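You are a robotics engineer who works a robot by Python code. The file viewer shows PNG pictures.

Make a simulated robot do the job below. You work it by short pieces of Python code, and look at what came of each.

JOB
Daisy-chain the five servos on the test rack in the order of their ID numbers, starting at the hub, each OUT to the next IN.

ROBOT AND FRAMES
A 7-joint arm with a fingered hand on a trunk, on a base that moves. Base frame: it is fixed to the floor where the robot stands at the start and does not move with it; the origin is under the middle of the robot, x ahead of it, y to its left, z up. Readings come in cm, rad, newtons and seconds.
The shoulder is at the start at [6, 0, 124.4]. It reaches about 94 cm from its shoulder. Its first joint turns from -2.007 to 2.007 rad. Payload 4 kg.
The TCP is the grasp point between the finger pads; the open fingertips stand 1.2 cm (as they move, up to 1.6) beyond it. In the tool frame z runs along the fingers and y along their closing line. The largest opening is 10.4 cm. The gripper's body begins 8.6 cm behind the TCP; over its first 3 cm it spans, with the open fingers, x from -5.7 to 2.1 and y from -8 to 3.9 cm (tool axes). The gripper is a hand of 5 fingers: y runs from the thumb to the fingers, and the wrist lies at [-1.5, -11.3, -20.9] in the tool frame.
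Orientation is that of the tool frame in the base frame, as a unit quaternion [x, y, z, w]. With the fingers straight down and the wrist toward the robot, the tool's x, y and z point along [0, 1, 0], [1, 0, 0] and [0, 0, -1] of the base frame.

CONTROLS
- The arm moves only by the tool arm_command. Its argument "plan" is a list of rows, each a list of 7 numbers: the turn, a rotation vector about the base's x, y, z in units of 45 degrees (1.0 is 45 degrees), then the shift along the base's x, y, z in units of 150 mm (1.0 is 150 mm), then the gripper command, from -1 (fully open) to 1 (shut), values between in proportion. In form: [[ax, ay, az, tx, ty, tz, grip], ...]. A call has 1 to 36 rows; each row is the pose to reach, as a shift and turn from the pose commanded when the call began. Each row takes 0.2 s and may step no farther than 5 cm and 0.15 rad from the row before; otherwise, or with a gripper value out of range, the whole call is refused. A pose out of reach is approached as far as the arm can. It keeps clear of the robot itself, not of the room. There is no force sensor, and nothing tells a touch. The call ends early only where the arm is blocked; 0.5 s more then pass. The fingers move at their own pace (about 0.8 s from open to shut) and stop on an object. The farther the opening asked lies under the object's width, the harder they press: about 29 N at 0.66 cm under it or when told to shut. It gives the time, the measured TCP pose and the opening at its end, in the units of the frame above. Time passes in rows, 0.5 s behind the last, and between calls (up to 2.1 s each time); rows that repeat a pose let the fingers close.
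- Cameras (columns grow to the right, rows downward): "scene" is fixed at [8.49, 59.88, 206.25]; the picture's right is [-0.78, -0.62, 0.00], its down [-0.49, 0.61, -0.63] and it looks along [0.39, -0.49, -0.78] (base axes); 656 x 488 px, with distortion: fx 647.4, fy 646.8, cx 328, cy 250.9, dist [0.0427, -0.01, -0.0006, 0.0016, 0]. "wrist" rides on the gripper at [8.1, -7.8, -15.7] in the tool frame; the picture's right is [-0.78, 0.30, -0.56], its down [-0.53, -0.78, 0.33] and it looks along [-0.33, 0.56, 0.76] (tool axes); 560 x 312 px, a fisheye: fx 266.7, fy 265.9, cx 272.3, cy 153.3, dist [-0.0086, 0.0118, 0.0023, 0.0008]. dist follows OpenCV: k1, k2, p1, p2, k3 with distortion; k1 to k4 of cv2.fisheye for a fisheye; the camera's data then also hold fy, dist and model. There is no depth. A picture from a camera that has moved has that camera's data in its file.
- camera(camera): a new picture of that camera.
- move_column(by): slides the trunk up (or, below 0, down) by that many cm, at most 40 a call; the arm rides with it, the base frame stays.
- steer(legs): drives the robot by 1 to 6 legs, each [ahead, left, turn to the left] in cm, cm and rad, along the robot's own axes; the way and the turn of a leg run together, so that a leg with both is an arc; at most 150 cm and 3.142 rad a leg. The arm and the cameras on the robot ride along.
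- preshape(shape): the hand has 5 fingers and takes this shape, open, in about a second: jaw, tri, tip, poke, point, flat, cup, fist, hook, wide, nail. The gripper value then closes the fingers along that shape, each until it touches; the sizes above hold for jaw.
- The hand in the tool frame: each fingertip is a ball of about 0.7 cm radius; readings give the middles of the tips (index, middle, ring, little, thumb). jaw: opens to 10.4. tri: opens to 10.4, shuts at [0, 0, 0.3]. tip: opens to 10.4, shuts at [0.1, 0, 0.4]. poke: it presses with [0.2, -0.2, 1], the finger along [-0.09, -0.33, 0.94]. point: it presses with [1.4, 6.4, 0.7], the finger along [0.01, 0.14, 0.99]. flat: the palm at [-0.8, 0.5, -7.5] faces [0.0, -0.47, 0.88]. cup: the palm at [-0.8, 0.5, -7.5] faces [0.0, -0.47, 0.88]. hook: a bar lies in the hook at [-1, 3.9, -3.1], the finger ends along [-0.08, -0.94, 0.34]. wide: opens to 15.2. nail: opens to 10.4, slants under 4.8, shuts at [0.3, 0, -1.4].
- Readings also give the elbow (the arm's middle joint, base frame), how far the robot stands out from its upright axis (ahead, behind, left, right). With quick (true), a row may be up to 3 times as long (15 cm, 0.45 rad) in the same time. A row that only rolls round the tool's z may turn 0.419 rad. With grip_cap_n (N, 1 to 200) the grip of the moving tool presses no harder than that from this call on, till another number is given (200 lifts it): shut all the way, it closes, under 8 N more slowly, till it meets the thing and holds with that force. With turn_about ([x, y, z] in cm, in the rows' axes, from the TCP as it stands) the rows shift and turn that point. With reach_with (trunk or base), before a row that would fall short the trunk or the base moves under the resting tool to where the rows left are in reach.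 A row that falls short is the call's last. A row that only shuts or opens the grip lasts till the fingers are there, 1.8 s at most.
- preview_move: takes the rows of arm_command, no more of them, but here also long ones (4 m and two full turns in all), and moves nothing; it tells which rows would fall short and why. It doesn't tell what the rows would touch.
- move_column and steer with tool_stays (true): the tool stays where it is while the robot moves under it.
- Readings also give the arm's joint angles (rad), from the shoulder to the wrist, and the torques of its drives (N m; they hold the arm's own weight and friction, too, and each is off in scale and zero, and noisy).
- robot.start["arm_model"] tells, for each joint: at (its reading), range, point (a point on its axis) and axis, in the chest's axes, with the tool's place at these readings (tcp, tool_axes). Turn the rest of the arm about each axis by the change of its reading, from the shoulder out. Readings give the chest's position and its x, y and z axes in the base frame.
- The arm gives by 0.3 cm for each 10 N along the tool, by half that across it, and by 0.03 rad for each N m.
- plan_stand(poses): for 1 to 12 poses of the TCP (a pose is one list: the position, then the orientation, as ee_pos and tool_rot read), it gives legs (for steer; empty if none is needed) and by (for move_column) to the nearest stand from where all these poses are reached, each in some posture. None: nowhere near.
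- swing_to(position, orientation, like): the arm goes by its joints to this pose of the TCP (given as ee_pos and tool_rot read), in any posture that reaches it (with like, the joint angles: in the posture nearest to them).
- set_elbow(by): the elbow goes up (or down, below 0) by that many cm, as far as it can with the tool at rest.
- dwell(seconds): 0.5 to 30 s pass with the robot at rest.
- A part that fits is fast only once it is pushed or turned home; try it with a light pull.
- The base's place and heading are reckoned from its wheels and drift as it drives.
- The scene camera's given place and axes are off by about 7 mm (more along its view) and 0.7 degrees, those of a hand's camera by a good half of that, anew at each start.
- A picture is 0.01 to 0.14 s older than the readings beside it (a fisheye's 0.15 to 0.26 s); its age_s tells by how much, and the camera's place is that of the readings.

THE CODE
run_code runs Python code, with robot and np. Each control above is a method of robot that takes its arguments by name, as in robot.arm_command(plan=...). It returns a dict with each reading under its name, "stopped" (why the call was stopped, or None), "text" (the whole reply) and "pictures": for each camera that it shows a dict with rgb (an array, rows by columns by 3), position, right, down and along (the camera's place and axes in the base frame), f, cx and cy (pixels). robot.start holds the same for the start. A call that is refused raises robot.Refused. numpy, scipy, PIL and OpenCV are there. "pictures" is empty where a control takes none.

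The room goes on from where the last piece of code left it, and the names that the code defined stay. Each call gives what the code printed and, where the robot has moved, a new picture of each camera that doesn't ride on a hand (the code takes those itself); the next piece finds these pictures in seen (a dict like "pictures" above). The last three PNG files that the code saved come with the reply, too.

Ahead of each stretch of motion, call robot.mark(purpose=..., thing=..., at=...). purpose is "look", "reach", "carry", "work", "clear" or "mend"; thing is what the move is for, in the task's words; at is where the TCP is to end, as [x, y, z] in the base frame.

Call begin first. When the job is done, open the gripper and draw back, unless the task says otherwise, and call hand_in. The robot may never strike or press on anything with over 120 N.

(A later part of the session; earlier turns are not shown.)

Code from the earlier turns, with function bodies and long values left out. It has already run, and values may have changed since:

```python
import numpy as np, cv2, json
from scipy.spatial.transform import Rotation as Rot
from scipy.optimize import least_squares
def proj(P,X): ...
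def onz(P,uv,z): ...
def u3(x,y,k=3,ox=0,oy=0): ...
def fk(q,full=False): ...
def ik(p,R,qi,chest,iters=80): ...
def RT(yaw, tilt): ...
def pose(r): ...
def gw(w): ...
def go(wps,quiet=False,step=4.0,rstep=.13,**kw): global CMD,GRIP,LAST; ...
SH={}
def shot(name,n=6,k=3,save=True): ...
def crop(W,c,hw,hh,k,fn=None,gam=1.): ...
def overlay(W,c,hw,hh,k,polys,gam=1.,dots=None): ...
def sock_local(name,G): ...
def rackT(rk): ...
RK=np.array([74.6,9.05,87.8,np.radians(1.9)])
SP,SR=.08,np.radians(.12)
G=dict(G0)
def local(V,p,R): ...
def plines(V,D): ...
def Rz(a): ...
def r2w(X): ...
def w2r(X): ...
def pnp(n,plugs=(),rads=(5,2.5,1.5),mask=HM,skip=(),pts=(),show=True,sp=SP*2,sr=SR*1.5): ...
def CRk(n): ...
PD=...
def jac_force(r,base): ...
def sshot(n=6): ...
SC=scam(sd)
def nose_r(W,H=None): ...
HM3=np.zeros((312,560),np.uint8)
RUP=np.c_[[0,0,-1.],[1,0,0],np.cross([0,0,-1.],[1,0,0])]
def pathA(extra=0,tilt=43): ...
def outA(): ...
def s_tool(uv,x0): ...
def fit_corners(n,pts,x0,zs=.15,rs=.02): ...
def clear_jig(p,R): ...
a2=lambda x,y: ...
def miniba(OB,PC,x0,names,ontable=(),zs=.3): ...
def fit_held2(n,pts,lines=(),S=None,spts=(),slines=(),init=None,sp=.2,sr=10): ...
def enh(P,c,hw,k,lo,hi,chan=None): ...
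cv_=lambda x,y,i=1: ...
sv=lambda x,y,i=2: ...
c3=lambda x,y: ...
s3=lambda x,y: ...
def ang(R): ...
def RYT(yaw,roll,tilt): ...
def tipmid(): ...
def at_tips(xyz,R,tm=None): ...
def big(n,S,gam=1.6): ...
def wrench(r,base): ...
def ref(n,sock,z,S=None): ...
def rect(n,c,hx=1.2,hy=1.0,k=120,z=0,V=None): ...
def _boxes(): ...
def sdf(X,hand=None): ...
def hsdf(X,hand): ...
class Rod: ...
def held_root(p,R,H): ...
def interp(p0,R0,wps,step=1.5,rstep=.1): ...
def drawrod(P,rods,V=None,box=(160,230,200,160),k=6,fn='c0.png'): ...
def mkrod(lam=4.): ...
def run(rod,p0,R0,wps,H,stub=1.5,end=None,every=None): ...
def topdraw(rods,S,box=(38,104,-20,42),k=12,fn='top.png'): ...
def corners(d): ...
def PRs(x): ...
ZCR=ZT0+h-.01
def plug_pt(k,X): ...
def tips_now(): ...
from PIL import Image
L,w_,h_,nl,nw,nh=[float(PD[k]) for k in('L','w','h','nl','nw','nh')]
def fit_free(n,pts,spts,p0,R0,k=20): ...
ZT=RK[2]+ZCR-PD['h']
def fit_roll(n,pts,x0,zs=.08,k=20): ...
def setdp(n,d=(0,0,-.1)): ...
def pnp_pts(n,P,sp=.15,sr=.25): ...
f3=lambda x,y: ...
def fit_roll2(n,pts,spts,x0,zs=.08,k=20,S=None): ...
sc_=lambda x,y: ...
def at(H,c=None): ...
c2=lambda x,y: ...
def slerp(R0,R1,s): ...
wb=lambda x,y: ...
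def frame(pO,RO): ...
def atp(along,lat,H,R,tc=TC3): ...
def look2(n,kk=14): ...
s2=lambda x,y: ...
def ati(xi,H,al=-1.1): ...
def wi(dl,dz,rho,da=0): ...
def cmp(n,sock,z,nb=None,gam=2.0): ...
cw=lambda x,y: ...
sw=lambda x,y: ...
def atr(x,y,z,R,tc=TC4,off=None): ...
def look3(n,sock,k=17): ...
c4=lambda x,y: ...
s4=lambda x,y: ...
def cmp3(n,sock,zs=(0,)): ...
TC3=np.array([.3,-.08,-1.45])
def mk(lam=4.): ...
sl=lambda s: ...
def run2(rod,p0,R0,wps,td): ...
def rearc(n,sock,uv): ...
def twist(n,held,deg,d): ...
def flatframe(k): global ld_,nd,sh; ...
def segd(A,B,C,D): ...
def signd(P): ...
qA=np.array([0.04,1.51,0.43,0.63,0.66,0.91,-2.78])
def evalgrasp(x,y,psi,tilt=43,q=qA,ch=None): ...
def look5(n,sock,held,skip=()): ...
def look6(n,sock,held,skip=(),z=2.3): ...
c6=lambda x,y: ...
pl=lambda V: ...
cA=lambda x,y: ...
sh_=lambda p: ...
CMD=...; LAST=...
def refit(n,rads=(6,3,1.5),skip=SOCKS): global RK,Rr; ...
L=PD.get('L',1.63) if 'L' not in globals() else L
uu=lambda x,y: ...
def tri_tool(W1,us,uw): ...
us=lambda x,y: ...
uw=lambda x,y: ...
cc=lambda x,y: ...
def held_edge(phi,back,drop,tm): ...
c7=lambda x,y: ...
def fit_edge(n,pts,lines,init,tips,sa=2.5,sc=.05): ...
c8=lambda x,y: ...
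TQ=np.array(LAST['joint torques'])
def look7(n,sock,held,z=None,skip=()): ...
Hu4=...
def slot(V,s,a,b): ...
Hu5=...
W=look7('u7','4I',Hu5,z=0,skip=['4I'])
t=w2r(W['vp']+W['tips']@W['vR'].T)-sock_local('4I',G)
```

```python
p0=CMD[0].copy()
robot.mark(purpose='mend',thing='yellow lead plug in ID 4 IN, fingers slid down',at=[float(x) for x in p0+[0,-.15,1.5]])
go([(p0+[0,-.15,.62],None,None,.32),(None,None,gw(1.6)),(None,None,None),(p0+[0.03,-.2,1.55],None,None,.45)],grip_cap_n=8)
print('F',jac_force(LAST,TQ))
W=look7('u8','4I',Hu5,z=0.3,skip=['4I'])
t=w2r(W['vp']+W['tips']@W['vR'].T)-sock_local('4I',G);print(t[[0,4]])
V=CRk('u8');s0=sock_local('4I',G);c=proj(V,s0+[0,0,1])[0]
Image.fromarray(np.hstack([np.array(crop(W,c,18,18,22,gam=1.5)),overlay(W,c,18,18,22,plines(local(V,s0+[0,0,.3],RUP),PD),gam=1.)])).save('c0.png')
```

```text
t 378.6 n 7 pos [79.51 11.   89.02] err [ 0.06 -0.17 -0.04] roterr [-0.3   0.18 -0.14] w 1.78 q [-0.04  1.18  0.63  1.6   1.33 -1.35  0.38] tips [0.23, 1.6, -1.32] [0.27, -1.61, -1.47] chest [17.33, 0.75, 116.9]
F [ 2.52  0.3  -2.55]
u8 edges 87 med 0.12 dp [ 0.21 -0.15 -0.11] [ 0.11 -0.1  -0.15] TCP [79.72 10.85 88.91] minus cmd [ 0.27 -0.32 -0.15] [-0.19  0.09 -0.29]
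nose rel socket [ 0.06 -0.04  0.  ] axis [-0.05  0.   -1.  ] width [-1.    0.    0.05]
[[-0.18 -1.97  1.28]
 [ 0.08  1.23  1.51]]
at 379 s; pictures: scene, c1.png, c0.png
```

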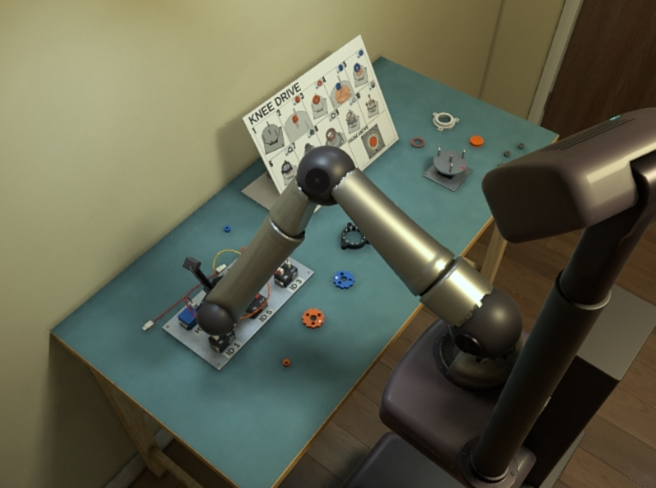

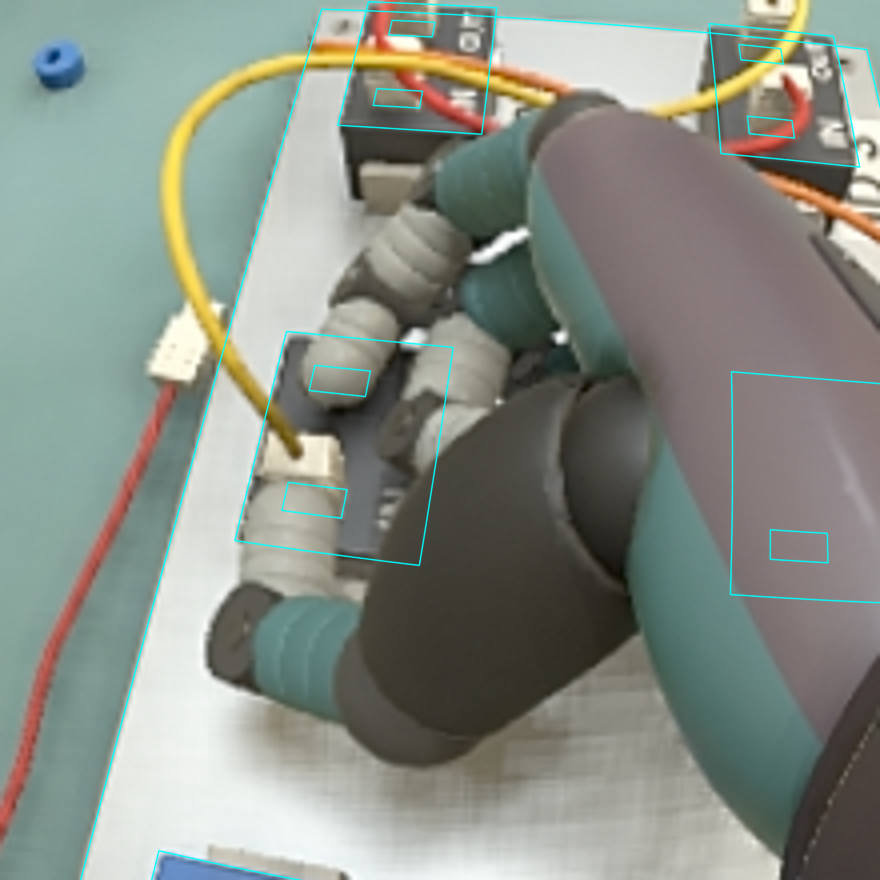

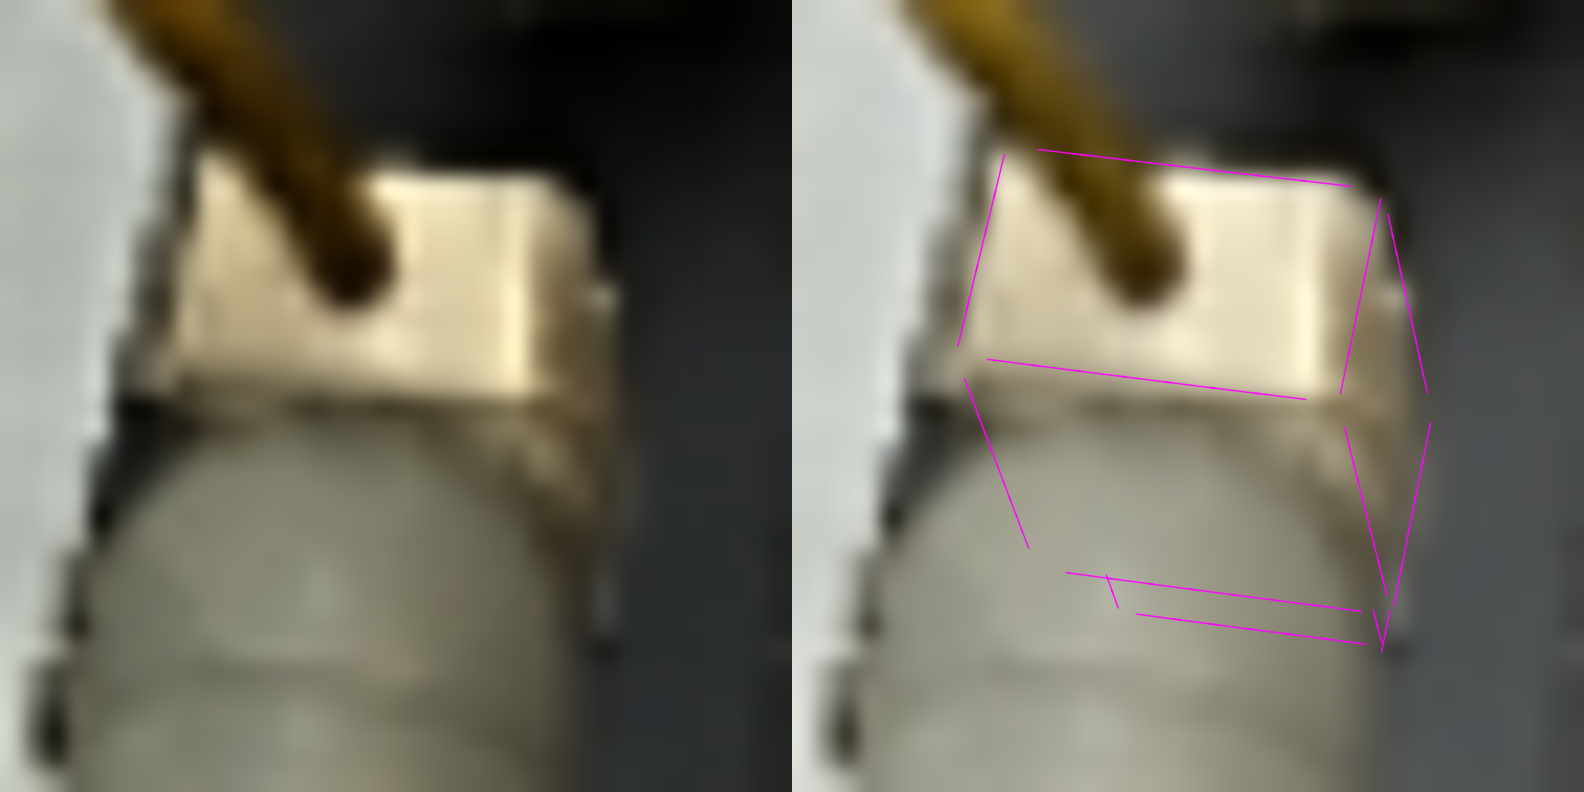

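```python
p0=CMD[0]+[0,.14,.17]
robot.mark(purpose='work',thing='yellow lead plug into ID 4 IN',at=[float(x) for x in p0-[0,0,.7]])
go([(p0,None,None),(None,None,1.),(None,None,1.)],grip_cap_n=8)
print('F',jac_force(LAST,TQ))
go([(p0+[.0,.06,-.95],None,None,.16)],grip_cap_n=15)
print('F',jac_force(LAST,TQ))
W=look7('u9','4I',Hu5,z=0,skip=['4I'])
t=w2r(W['vp']+W['tips']@W['vR'].T)-sock_local('4I',G);print(t[[0,4]])
```

```text
t 380.6 n 3 pos [79.67 11.14 89.19] err [ 0.22 -0.17 -0.04] roterr [-0.3   0.18 -0.14] w 0.31 q [-0.04  1.18  0.63  1.59  1.34 -1.35  0.38] tips [0.27, 0.69, -1.26] [0.18, -1.16, -1.66] chest [17.33, 0.73, 116.91]
F [ 0.93 -1.25 -0.81]
t 382.2 n 6 pos [79.52 11.21 88.65] err [ 0.07 -0.16  0.37] roterr [-0.31 -0.18 -0.14] w 0.23 q [-0.04  1.19  0.62  1.59  1.33 -1.35  0.39] tips [0.54, 0.63, -1.28] [0.28, -1.26, -1.65] chest [17.32, 0.64, 116.93]
F [-1.   -2.69 12.6 ]
u9 edges 82 med 0.11 dp [ 0.22 -0.22  0.15] [ 0.06 -0.08 -0.15] TCP [79.74 10.99 88.8 ] minus cmd [ 0.29 -0.38  0.52] [-0.24 -0.26 -0.3 ]
nose rel socket [ 0.08  0.1  -0.11] axis [-0.04  0.   -1.  ] width [-1.    0.    0.04]
[[ 0.19 -0.89  1.39]
 [-0.06  1.03  1.53]]
at 382 s; pictures: scene, c0.png, c1.png
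```

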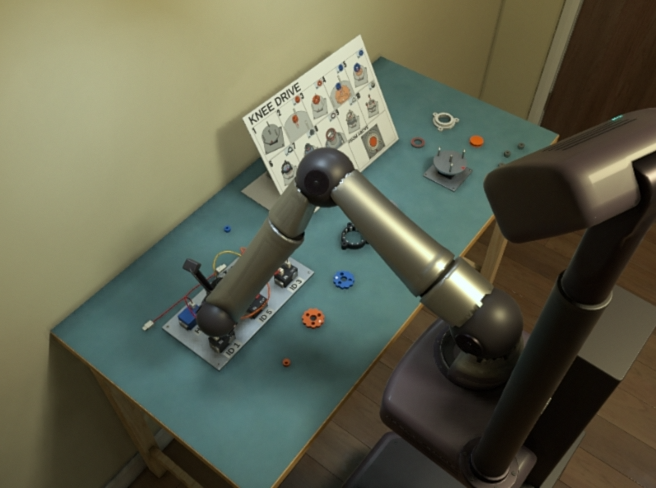

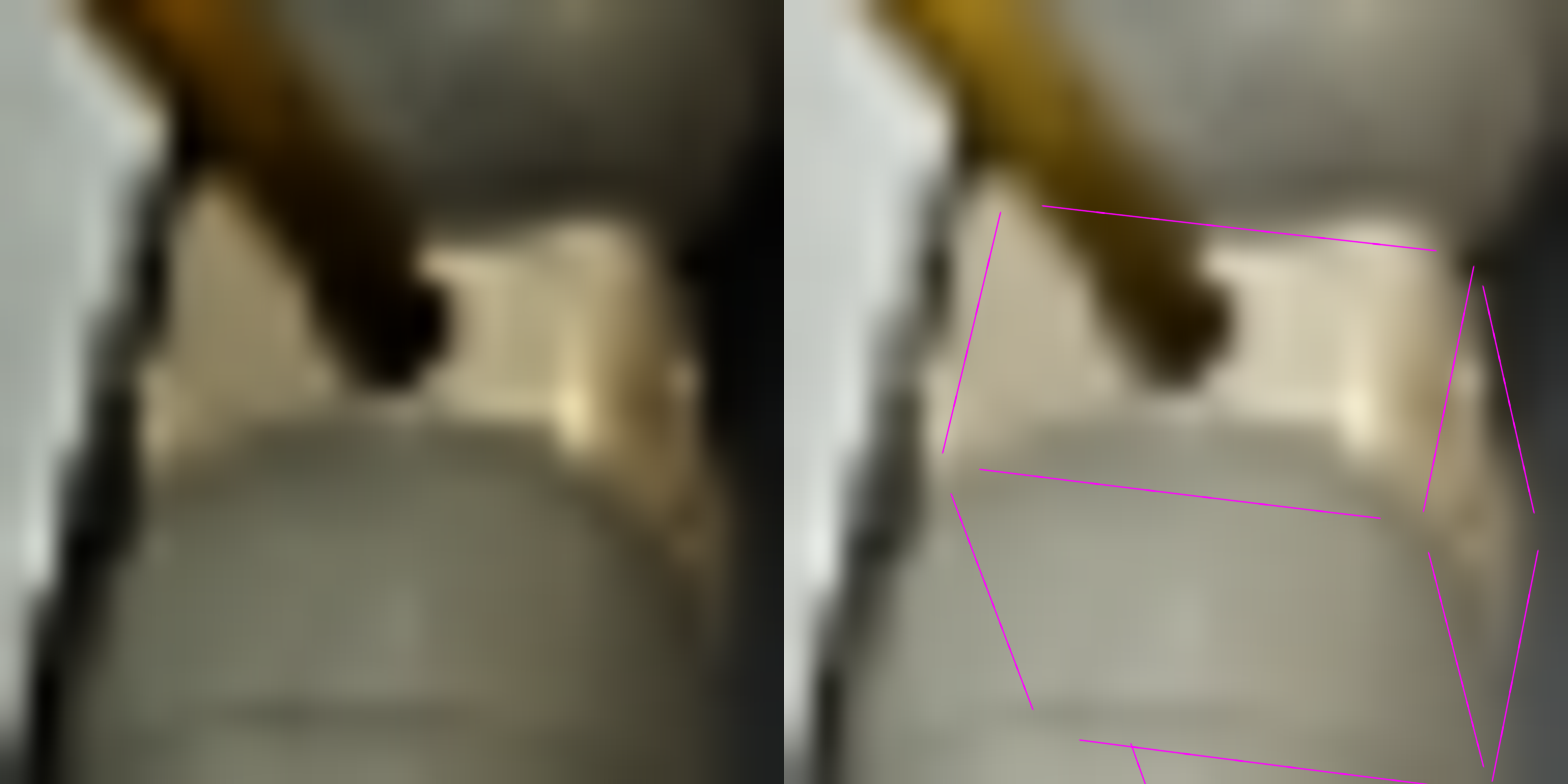

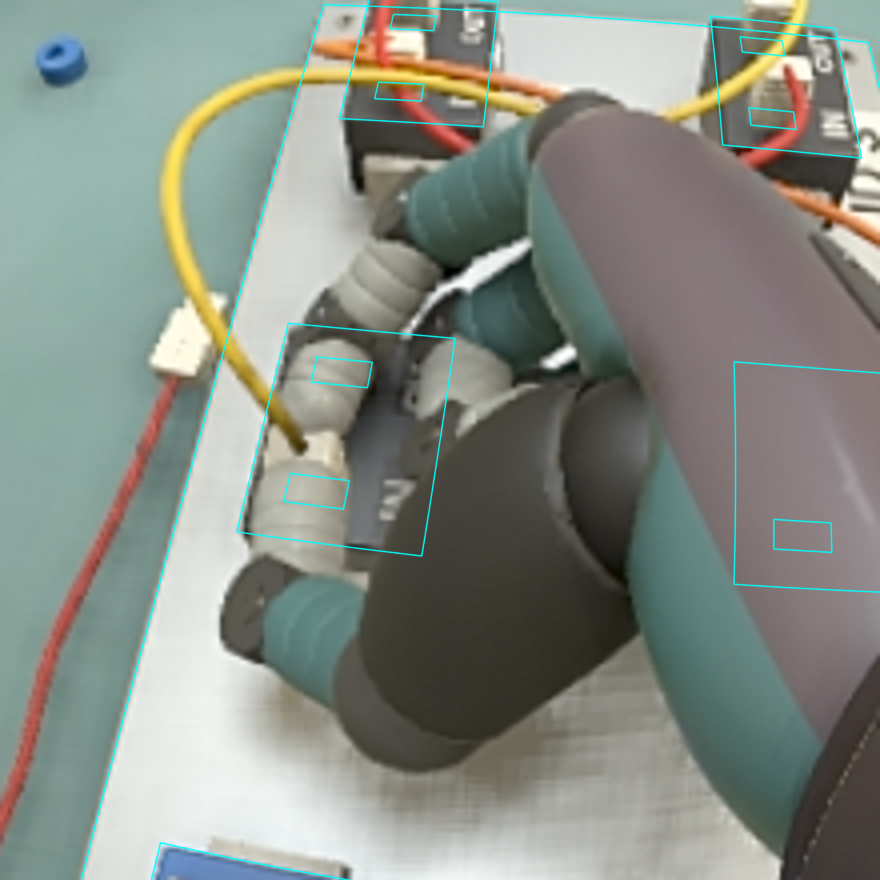

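```python
go([(CMD[0]+[-.06,0,-.4],None,None,.14)],grip_cap_n=16)
print('F',jac_force(LAST,TQ))
W=look7('u10','4I',Hu5,z=0,skip=['4I'])
t=w2r(W['vp']+W['tips']@W['vR'].T)-sock_local('4I',G);print(t[[0,4]])
```

```text
t 383.1 n 3 pos [79.58 11.01 88.66] err [ 0.19 -0.36  0.78] roterr [-0.46 -0.28 -0.08] w 0.31 q [-0.04  1.2   0.62  1.59  1.32 -1.35  0.39] tips [0.48, 0.69, -1.35] [0.4, -1.23, -1.59] chest [17.28, 0.64, 116.93]
F [-0.02 -2.85 18.08]
u10 edges 84 med 0.13 dp [ 0.15 -0.06 -0.03] [ 0.15 -0.04 -0.17] TCP [79.73 10.95 88.63] minus cmd [ 0.34 -0.42  0.75] [-0.31 -0.32 -0.25]
nose rel socket [ 0.07  0.06 -0.28] axis [-0.04  0.   -1.  ] width [-1.   -0.    0.04]
[[ 0.08 -0.99  1.22]
 [ 0.06  0.94  1.39]]
at 383 s; pictures: scene, c0.png, c1.png
```

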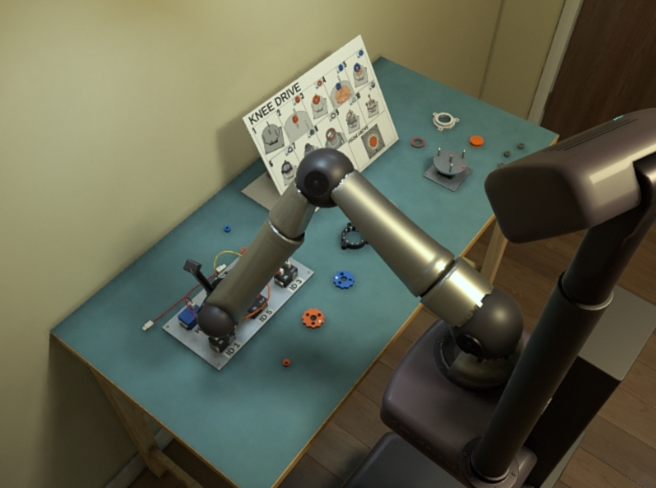

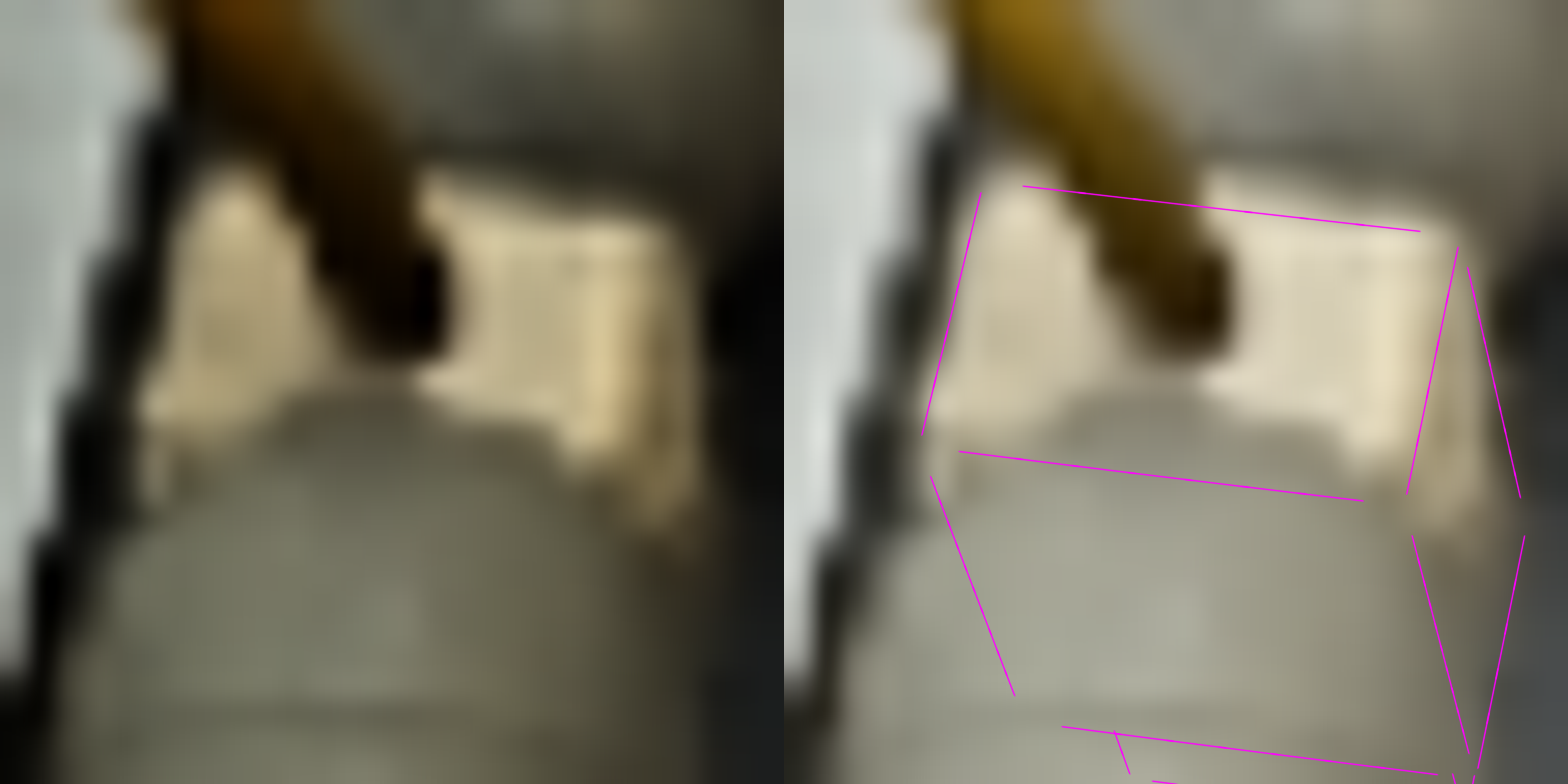

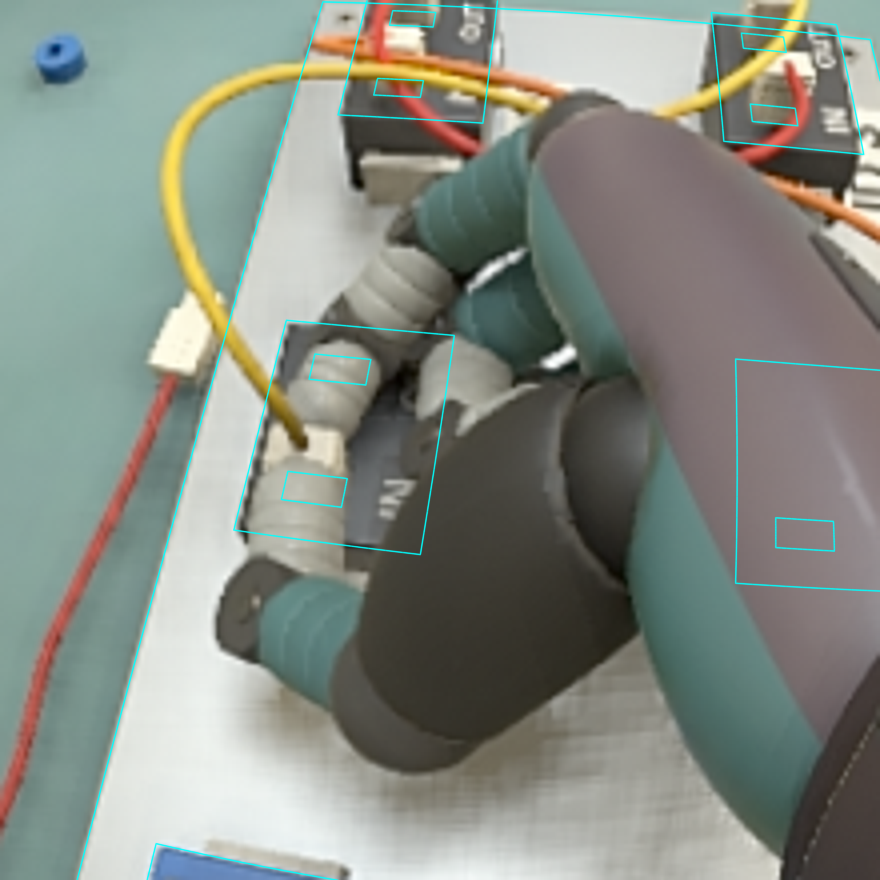

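```python
print(LAST['text'])
ch=np.array(LAST['chest position']);qn=np.array(LAST['joint angles'])
qs=[qA,qn,np.array([.73,1.31,.96,1.74,-.98,-.03,-1.41]),np.array([.6,1.4,.8,1.2,-1.5,-.5,-2.]),np.array([0.3,1.4,.3,.9,2.,1.,-2.5]),np.array([0.3,1.4,.3,.9,-.5,1.,-2.5]),np.array([0.3,1.4,.3,.9,.5,1.,2.5])]
def best_ik(p,R,ch):
    out=[]
    for q in qs:
        qq,e,er=ik(p,R,q,ch,iters=100)
        out.append((e+er*20,qq))
    return out
for (x,y,psi) in((84.8,27.2,87),(84.8,27.2,70),(88.3,24,59),(92,20,41)):
    for d in([0,0,0],[0,0,-10],[6,0,0],[6,0,-8],[0,12,-8]):
        R=RT(psi+90,45);p=np.array([x,y,ZT+.7])-R@TC3
        o=[a for a in best_ik(p,R,ch+d) if a[0]<.3]
        print((x,y,psi),d,[np.round(a[1],2).tolist() for a in o[:2]], 'wrist',(p+R@[-1.5,-11.3,-20.9]).round(1))
```

```text
clock: 383.1
ee_pos: [79.58, 11.01, 88.66]
tool_rot: [0.929, -0.031, 0.37, -0.001]
gripper_width: 0.31
shape: nail
fingertips: [[0.48, 0.69, -1.35], [-0.8, -0.17, -5.79], [-2.53, -0.47, -6.6], [-3.65, -0.44, -7.04], [0.4, -1.23, -1.59]]
joint angles: [-0.044, 1.196, 0.621, 1.588, 1.325, -1.347, 0.394]
joint torques: [-1.69, -10.88, 1.73, 0.51, 1.15, 2.63, -0.67]
elbow: [55.68, 2.28, 129.79]
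joints allow a turn about the tool's z of: [4.887, -6.283]
trunk travel left (down, up): [-74.8, 24.2]
robot x, y, heading: [17.42, 0.56, 0.005]
stands out: [62.9, 27.6, 28.5, 27.6]
chest position: [17.28, 0.64, 116.93]
chest axes: [[1.0, 0.0011, -0.0007], [-0.0011, 1.0, -0.0005], [0.0007, 0.0005, 1.0]]
(84.8, 27.2, 87) [0, 0, 0] [] wrist [ 95.4  14.1 100.8]
(84.8, 27.2, 87) [0, 0, -10] [] wrist [ 95.4  14.1 100.8]
(84.8, 27.2, 87) [6, 0, 0] [[-0.07, 1.83, 1.79, 0.25, 2.17, -1.8, 0.12], [-0.29, 1.72, -0.79, 0.25, -1.56, -1.88, -0.12]] wrist [ 95.4  14.1 100.8]
(84.8, 27.2, 87) [6, 0, -8] [[0.03, 1.63, 1.29, 0.47, -0.43, 1.74, -2.94], [0.03, 1.74, 1.76, 0.47, 2.26, -1.81, 0.3]] wrist [ 95.4  14.1 100.8]
(84.8, 27.2, 87) [0, 12, -8] [] wrist [ 95.4  14.1 100.8]
(84.8, 27.2, 70) [0, 0, 0] [] wrist [ 91.1  11.6 100.8]
(84.8, 27.2, 70) [0, 0, -10] [[-0.01, 1.59, 1.12, 0.33, -0.19, 1.61, -2.82], [-0.0, 1.71, 1.85, 0.33, 2.22, -1.67, 0.42]] wrist [ 91.1  11.6 100.8]
(84.8, 27.2, 70) [6, 0, 0] [[0.22, 1.77, 1.4, 0.77, -0.59, 1.34, -2.76], [0.22, 1.91, 1.73, 0.77, 2.21, -1.43, 0.48]] wrist [ 91.1  11.6 100.8]
(84.8, 27.2, 70) [6, 0, -8] [[0.26, 1.65, 1.43, 0.88, -0.55, 1.36, -2.65], [0.26, 1.8, 1.76, 0.88, 2.25, -1.46, 0.61]] wrist [ 91.1  11.6 100.8]
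(84.8, 27.2, 70) [0, 12, -8] [[0.22, 1.62, 1.25, 0.43, -0.37, 1.69, -2.91], [0.23, 1.74, 1.79, 0.43, 2.24, -1.76, 0.33]] wrist [ 91.1  11.6 100.8]
(88.3, 24, 59) [0, 0, 0] [] wrist [ 91.5   7.5 100.8]
(88.3, 24, 59) [0, 0, -10] [[0.06, 1.58, 1.11, 0.35, -0.16, 1.49, -2.75], [0.07, 1.71, 1.87, 0.35, 2.21, -1.56, 0.51]] wrist [ 91.5   7.5 100.8]
(88.3, 24, 59) [6, 0, 0] [[0.29, 1.78, 1.41, 0.78, -0.58, 1.23, -2.69], [0.29, 1.92, 1.75, 0.78, 2.18, -1.33, 0.56]] wrist [ 91.5   7.5 100.8]
(88.3, 24, 59) [6, 0, -8] [[0.33, 1.65, 1.43, 0.89, -0.55, 1.25, -2.57], [0.33, 1.81, 1.77, 0.89, 2.21, -1.36, 0.69]] wrist [ 91.5   7.5 100.8]
(88.3, 24, 59) [0, 12, -8] [[0.23, 1.62, 1.14, 0.34, -0.23, 1.62, -2.86], [0.24, 1.74, 1.84, 0.34, 2.22, -1.69, 0.38]] wrist [ 91.5   7.5 100.8]
(92, 20, 41) [0, 0, 0] [[0.14, 1.73, 1.14, 0.38, -0.19, 1.19, -2.72], [0.15, 1.87, 1.87, 0.38, 2.17, -1.26, 0.55]] wrist [ 89.9   3.3 100.8]
(92, 20, 41) [0, 0, -10] [[0.24, 1.58, 1.26, 0.58, -0.32, 1.18, -2.54], [0.24, 1.75, 1.85, 0.58, 2.18, -1.28, 0.75]] wrist [ 89.9   3.3 100.8]
(92, 20, 41) [6, 0, 0] [[0.42, 1.79, 1.43, 0.91, -0.65, 0.98, -2.5], [0.42, 1.94, 1.75, 0.91, 2.11, -1.1, 0.76]] wrist [ 89.9   3.3 100.8]
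(92, 20, 41) [6, 0, -8] [[0.46, 1.65, 1.44, 1.0, -0.61, 1.0, -2.38], [0.45, 1.83, 1.77, 1.0, 2.13, -1.13, 0.9]] wrist [ 89.9   3.3 100.8]
(92, 20, 41) [0, 12, -8] [[0.37, 1.61, 1.23, 0.49, -0.29, 1.35, -2.69], [0.38, 1.76, 1.85, 0.49, 2.21, -1.44, 0.58]] wrist [ 89.9   3.3 100.8]
at 383 s; pictures: none, as the robot has not moved
```

```python
S=sshot(10)
ls=[]
def rect(x0,x1,y0,y1,z): return np.array([[x0,y0,z],[x1,y0,z],[x1,y1,z],[x0,y1,z],[x0,y0,z]],float)
def dens(P): return np.vstack([np.linspace(a,b,10) for a,b in zip(P[:-1],P[1:])])
ls.append((proj(SC,w2r(dens(np.array([[46,-70,12],[46,36,12.]])))),(255,0,255)))
ls.append((proj(SC,w2r(dens(rect(17.4-27.6,17.4+27.6,-27,29,25)))),(0,255,255)))
Image.fromarray(overlay(S,(328,244),328,244,2,ls,gam=.5)).save('c0.png')
def onzw(uv,z): 
    Rr,_=rackT(RK);return r2w(onz(SC,np.array(uv,float),z-RK[2]))
print('back edge',onzw([[51,332],[120,275],[200,208],[240,176]],ZT))
print('chest',onzw([[450,315],[382,410]],116.9),onzw([[450,315],[382,410]],110))
crop(S,(180,300),45,45,10,'c1.png',gam=.8)
```

```text
back edge [[ 99.69  41.75  85.06]
 [100.42  22.55  85.06]
 [101.58  -3.63  85.06]
 [101.82 -18.14  85.06]]
chest [[ 28.24   3.13 116.9 ]
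 [ 26.83  23.44 116.9 ]] [[ 29.89  -1.25 110.  ]
 [ 28.37  20.63 110.  ]]
c1.png origin 135 255 k 10
at 383 s; pictures: c0.png, c1.png
```

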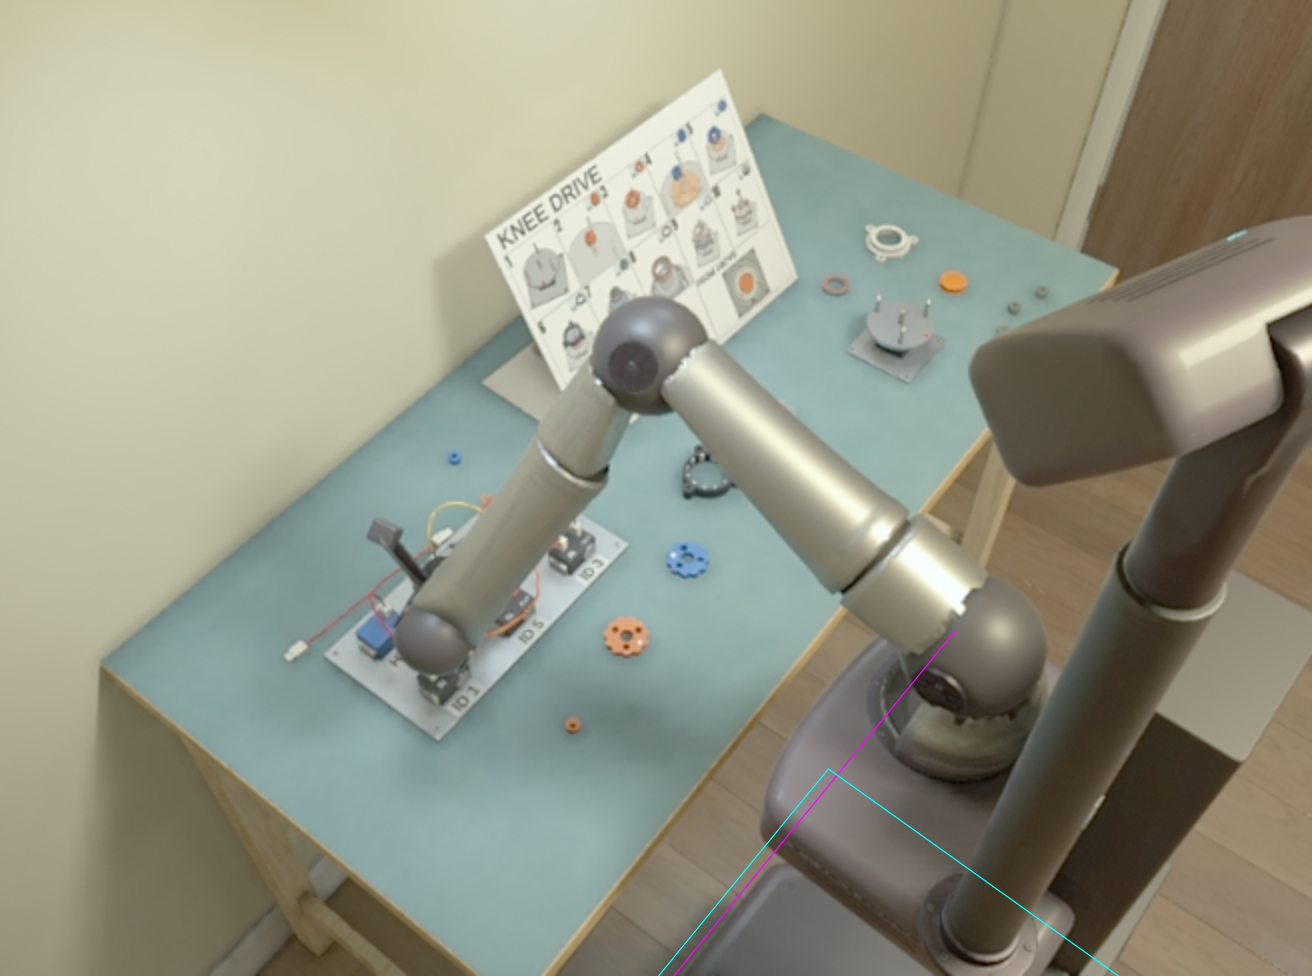

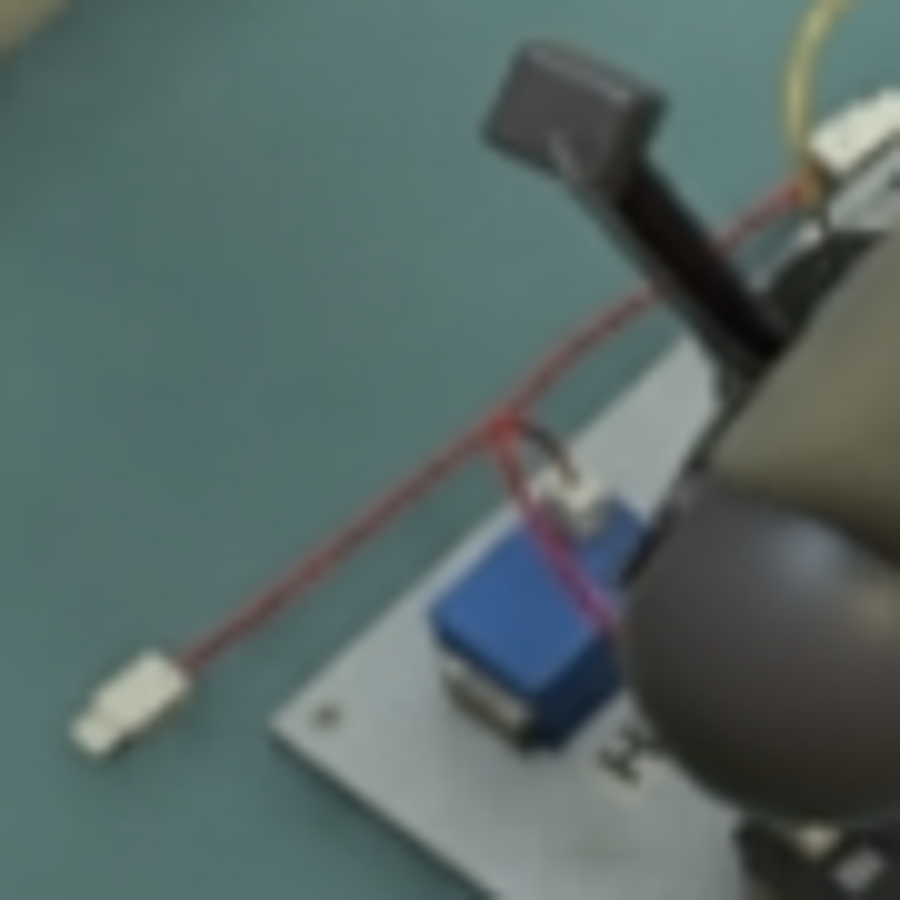

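```python
uu=lambda x,y:u3(x,y,10,135,255)
def scene_plug(pts,x0,roll=0):
    zc=ZCR if roll==0 else ZCR-h_+w_
    def PR(x): return np.r_[x[:2],zc],Rot.from_euler('ZYX',[x[2],0,roll]).as_matrix()
    s=least_squares(lambda x:np.concatenate([proj(local(SC,*PR(x)),np.array(X,float))[0]-uv for X,uv in pts]),x0)
    print(roll,s.fun.round(1),r2w(PR(s.x)[0]),np.degrees(s.x[2]+RK[3]));return PR(s.x)
B2=scene_plug([((-L/2,0,h_),uu(137,688)),((nl*.55,0,.19),uu(97,733))],[11,18,1.5])
a=overlay(S,(148,325),12,12,32,plines(local(SC,*B2),PD),gam=.7)
B1=(w2r(np.array([84.2,5.7,ZT+h_])),Rz(np.radians(-92)-RK[3]));V=CRk('u10');Vl=local(V,*B1)
b=overlay(SH['u10'],proj(Vl,[-.5,0,0])[0],16,16,24,plines(Vl,PD),gam=1.3)
Image.fromarray(np.hstack([a,b])).save('c1.png')
ch7=ch+[7,0,0];q=qn
for nm,p,R in(('B2',(84.8,27.4,85),RT(-3,20)),('end',(93,35,85.5),RT(0,20)),('B1',(87.5,14,85),RT(-17,45)),('4O',(79.1,9.2,88.7),RT(2,-45)),('tail',(90.5,20.5,85),RT(140,45)),('5I',(70,11.4,88.7),RT(2,-45))):
    for dz in(0,-6):
        qq,e,er=ik(np.array(p,float),R,q if nm!='tail' else qA,ch7+[0,0,dz]);P=fk(qq,True)[2]+ch7+[0,0,dz];print(nm,dz,round(e,2),round(er,2),qq,'elbow',P[3],'wrist',P[5])
```

```text
0 [-0.   0.1  0.  -0.1] [84.78 28.03 85.43] 94.2654782486227
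B2 0 0.0 0.0 [-0.29  1.24  0.61  1.29  1.48 -1.06 -1.58] elbow [ 61.94  10.19 128.22] wrist [ 73.77  33.73 105.18]
B2 -6 0.0 0.0 [-0.25  1.13  0.67  1.33  1.55 -1.11 -1.66] elbow [ 60.82   8.66 125.89] wrist [ 73.77  33.73 105.18]
end 0 0.0 0.0 [-0.41  1.52  0.84  0.66  1.43 -1.15 -2.01] elbow [ 62.2   14.73 118.73] wrist [ 81.65  40.74 105.68]
end -6 0.0 0.0 [-0.39  1.41  0.85  0.73  1.48 -1.2  -2.05] elbow [ 62.14  13.82 116.61] wrist [ 81.65  40.74 105.68]
B1 0 0.0 0.0 [-0.31  1.37  0.45  1.04  1.61 -1.38 -1.85] elbow [ 62.86  11.1  123.97] wrist [ 80.67  30.45 100.86]
B1 -6 0.0 0.0 [-0.3   1.24  0.45  1.11  1.66 -1.41 -1.9 ] elbow [ 61.81  10.35 122.44] wrist [ 80.67  30.45 100.86]
4O 0 0.0 0.0 [ 0.96  1.36  0.92  1.87 -1.07 -0.08  0.59] elbow [ 49.92 -27.28 124.29] wrist [ 68.32  -7.05 102.44]
4O -6 0.0 0.0 [ 1.01  1.25  1.04  1.93 -0.81  0.01  0.42] elbow [ 47.74 -27.51 122.01] wrist [ 68.32  -7.05 102.44]
tail 0 0.0 0.0 [ 0.45  1.78  1.41  0.95 -0.64  1.1  -2.59] elbow [ 60.98 -14.23 109.56] wrist [ 90.36   2.69 100.86]
tail -6 0.0 0.0 [ 0.48  1.68  1.42  1.02 -0.6   1.11 -2.51] elbow [ 61.06 -15.38 107.2 ] wrist [ 90.36   2.69 100.86]
5I 0 0.0 0.0 [ 0.66  1.05  0.48  2.16 -0.99 -0.61  0.75] elbow [ 54.11 -17.86 134.53] wrist [ 59.22  -4.85 102.44]
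5I -6 0.0 0.0 [ 0.81  0.9   0.67  2.23 -1.03 -0.46  0.85] elbow [ 49.14 -19.01 132.82] wrist [ 59.22  -4.85 102.44]
at 383 s; pictures: c1.png
```

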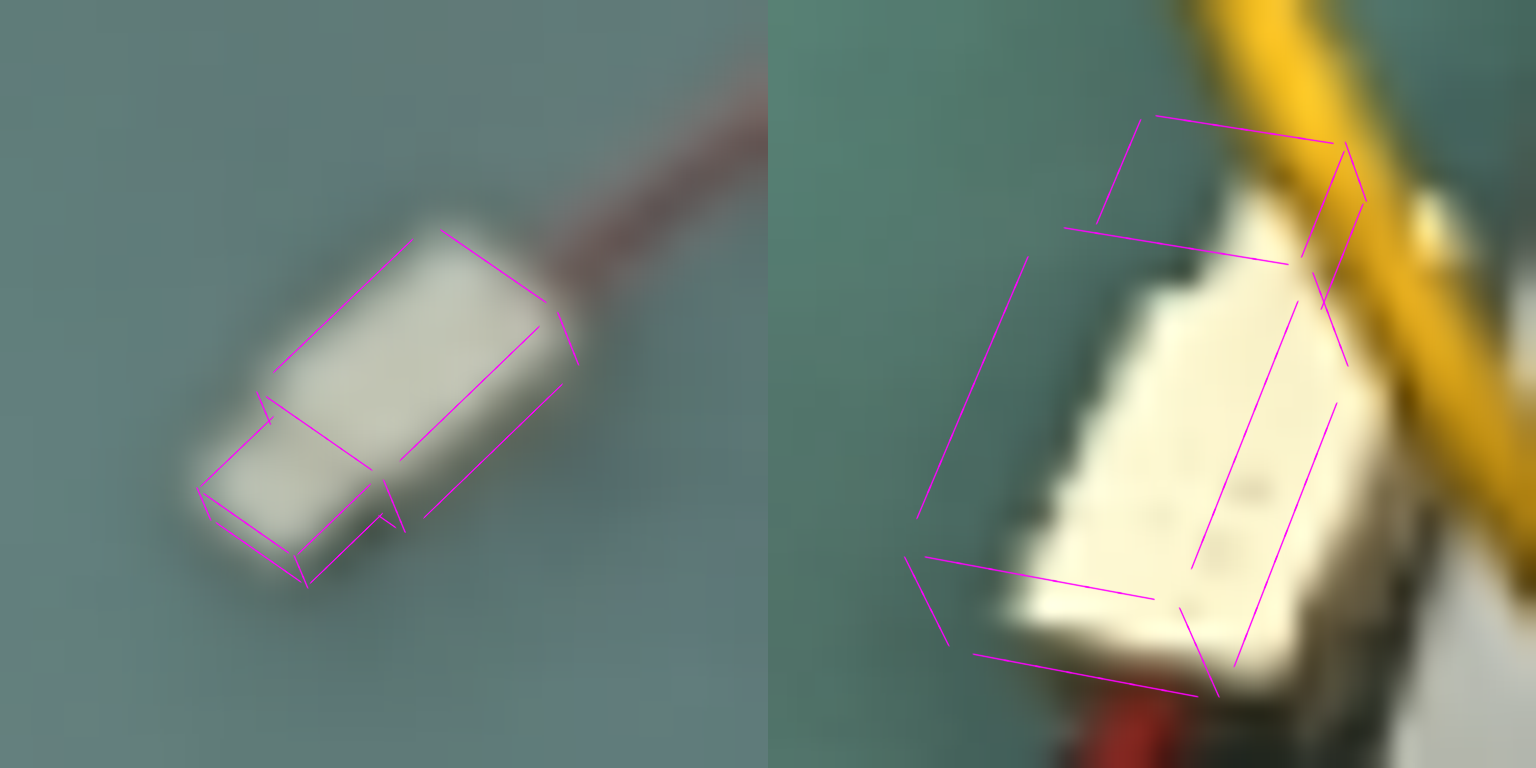

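```python
p0=CMD[0].copy();R0=CMD[1].copy()
robot.mark(purpose='clear',thing='yellow lead plug in ID 4 IN',at=[78.5,16,99.5])
go([(p0+[0,-.1,.85],None,None,.43),(None,None,gw(2.1)),(None,None,None),(p0+[-.3,.2,3],None,None,1.2),(p0+[-.8,1.6,7],RT(-88,-40),None,2.),((78.5,16,99.5),RT(-66,-24),None,2.4)],grip_cap_n=6)
W=shot('u11',n=8,save=False);pnp('u11',mask=HM3,skip=['4I'],show=False);S=sshot(12);W['S']=S
V=CRk('u11');s0=sock_local('4I',G)
c=proj(V,s0+[0,0,.8])[0];cs=proj(SC,s0+[0,0,.8])[0]
a=overlay(W,c,20,20,18,plines(local(V,s0,RUP),PD),gam=1.2)
b=overlay(S,cs,15,15,24,plines(local(SC,s0,RUP),PD),gam=.7)
Image.fromarray(np.hstack([a,b])).save('c1.png');crop(W,(280,156),280,156,2,'w.png')
```

```text
t 386.8 n 13 pos [78.55 15.76 99.49] err [ 0.05 -0.24 -0.01] roterr [-0.31 -0.25 -0.13] w 2.18 q [ 0.1   0.89  0.82  1.68  1.53 -1.2  -0.39] tips [0.19, 1.84, -1.35] [0.32, -1.79, -1.47] chest [17.35, 0.64, 116.92]
u11 edges 62 med 0.13 dp [ 0.11 -0.05 -0.1 ] [-0.08 -0.05 -0.27] TCP [78.66 15.71 99.39] minus cmd [ 0.16 -0.29 -0.11] [-0.39 -0.3  -0.4 ]
w.png origin 0 0 k 2
at 387 s; pictures: scene, c1.png, w.png
```

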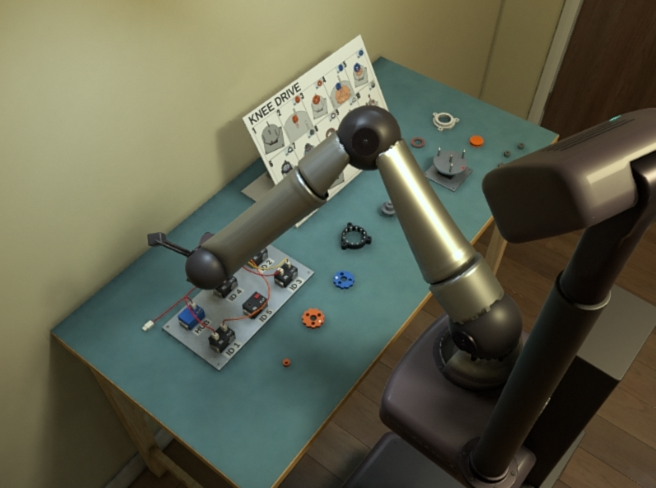

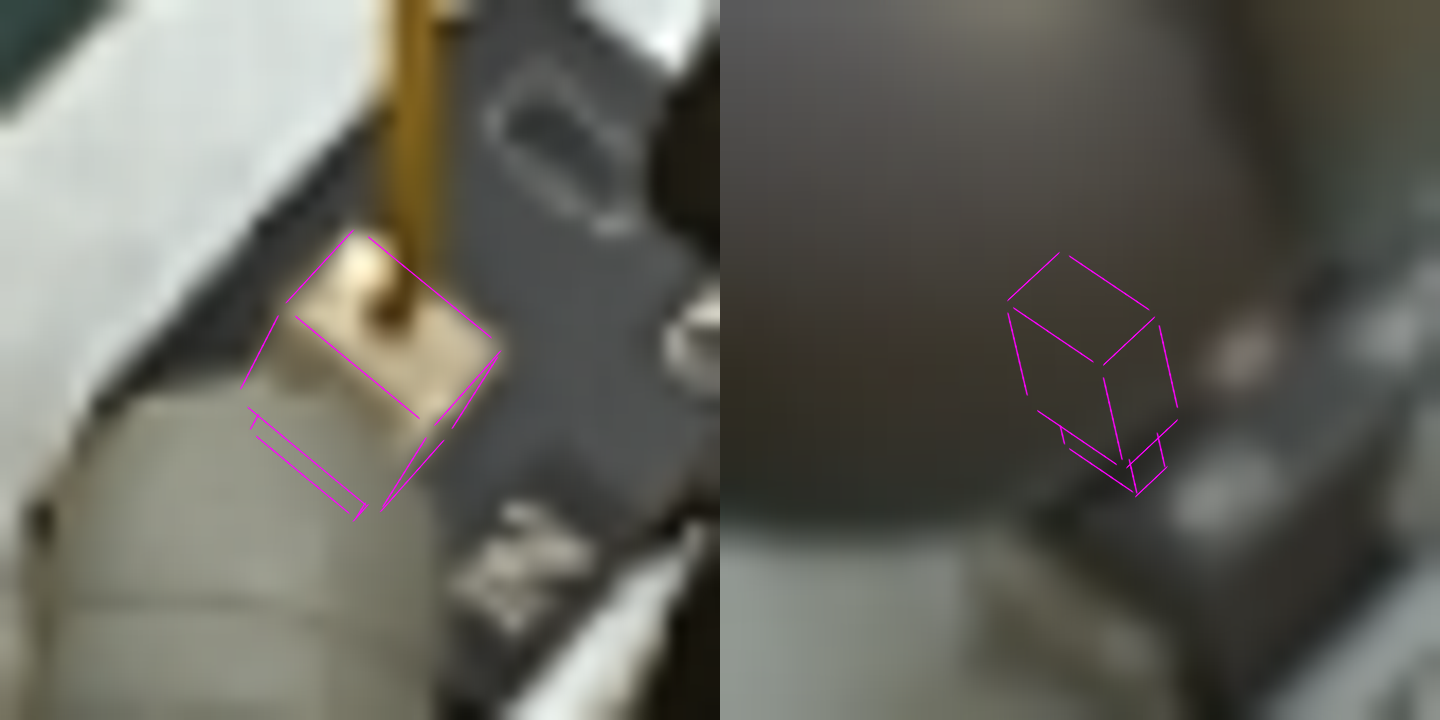

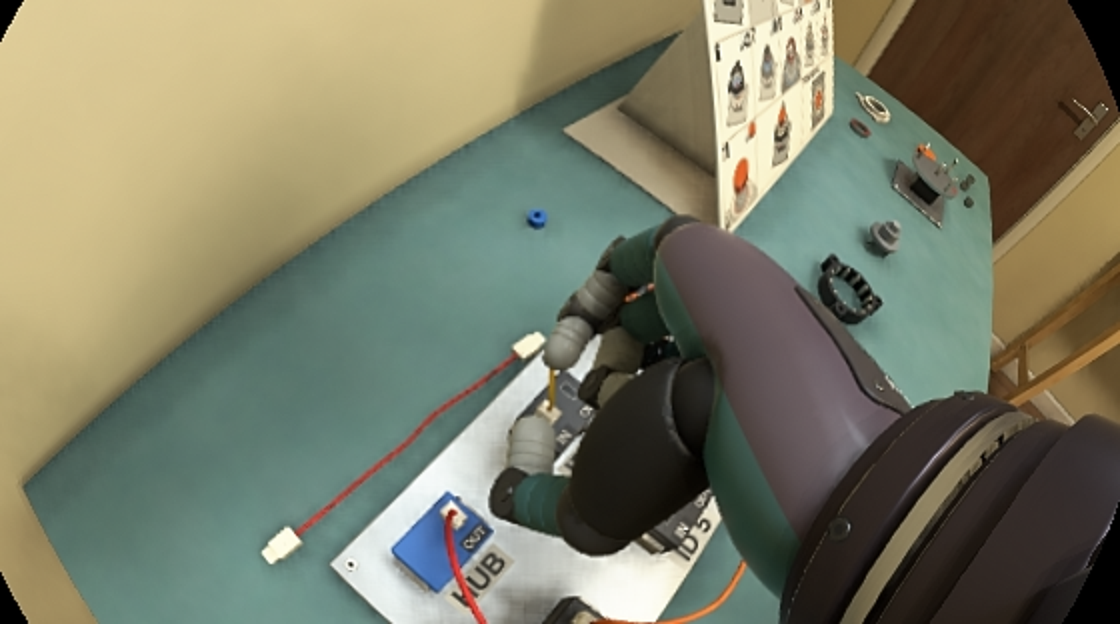

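```python
robot.mark(purpose='reach',thing='far plug of the last red lead',at=[84.8,27.3,85.0])
r=robot.steer(legs=[[7,0,0]]);LAST=r;CMD=list(pose(r));print(r['text'])
W=shot('v1',n=8,save=False);pnp('v1',mask=HM3,skip=['4I'],show=True,sp=SP*4,sr=SR*3);print(RK)
```

```text
clock: 388.2
ee_pos: [85.5, 15.96, 99.43]
tool_rot: [0.957, 0.203, 0.204, -0.041]
gripper_width: 2.18
shape: nail
fingertips: [[0.19, 1.84, -1.35], [-0.88, -0.39, -4.67], [-2.52, -0.77, -5.47], [-3.52, -0.78, -6.16], [0.32, -1.79, -1.47]]
joint angles: [0.098, 0.895, 0.824, 1.674, 1.531, -1.203, -0.393]
joint torques: [-0.79, -19.74, 2.75, -5.13, -0.84, -0.74, 0.01]
elbow: [57.3, -2.21, 138.89]
trunk travel left (down, up): [-74.9, 24.1]
robot x, y, heading: [24.0, 0.51, -0.002]
stands out: [63.4, 27.6, 27.6, 27.6]
chest position: [24.39, 0.64, 116.77]
chest axes: [[1.0, 0.0008, -0.0021], [-0.0008, 1.0, -0.001], [0.0021, 0.001, 1.0]]
v1 edges 19 med 0.15 dp [ 0.12 -0.15  0.08] [-0.05 -0.   -0.14] TCP [85.62 15.81 99.51] minus cmd [ 0.12 -0.15  0.08] [-0.05 -0.   -0.14]
[74.54  9.75 88.7   0.04]
at 388 s; pictures: scene, d.png
```

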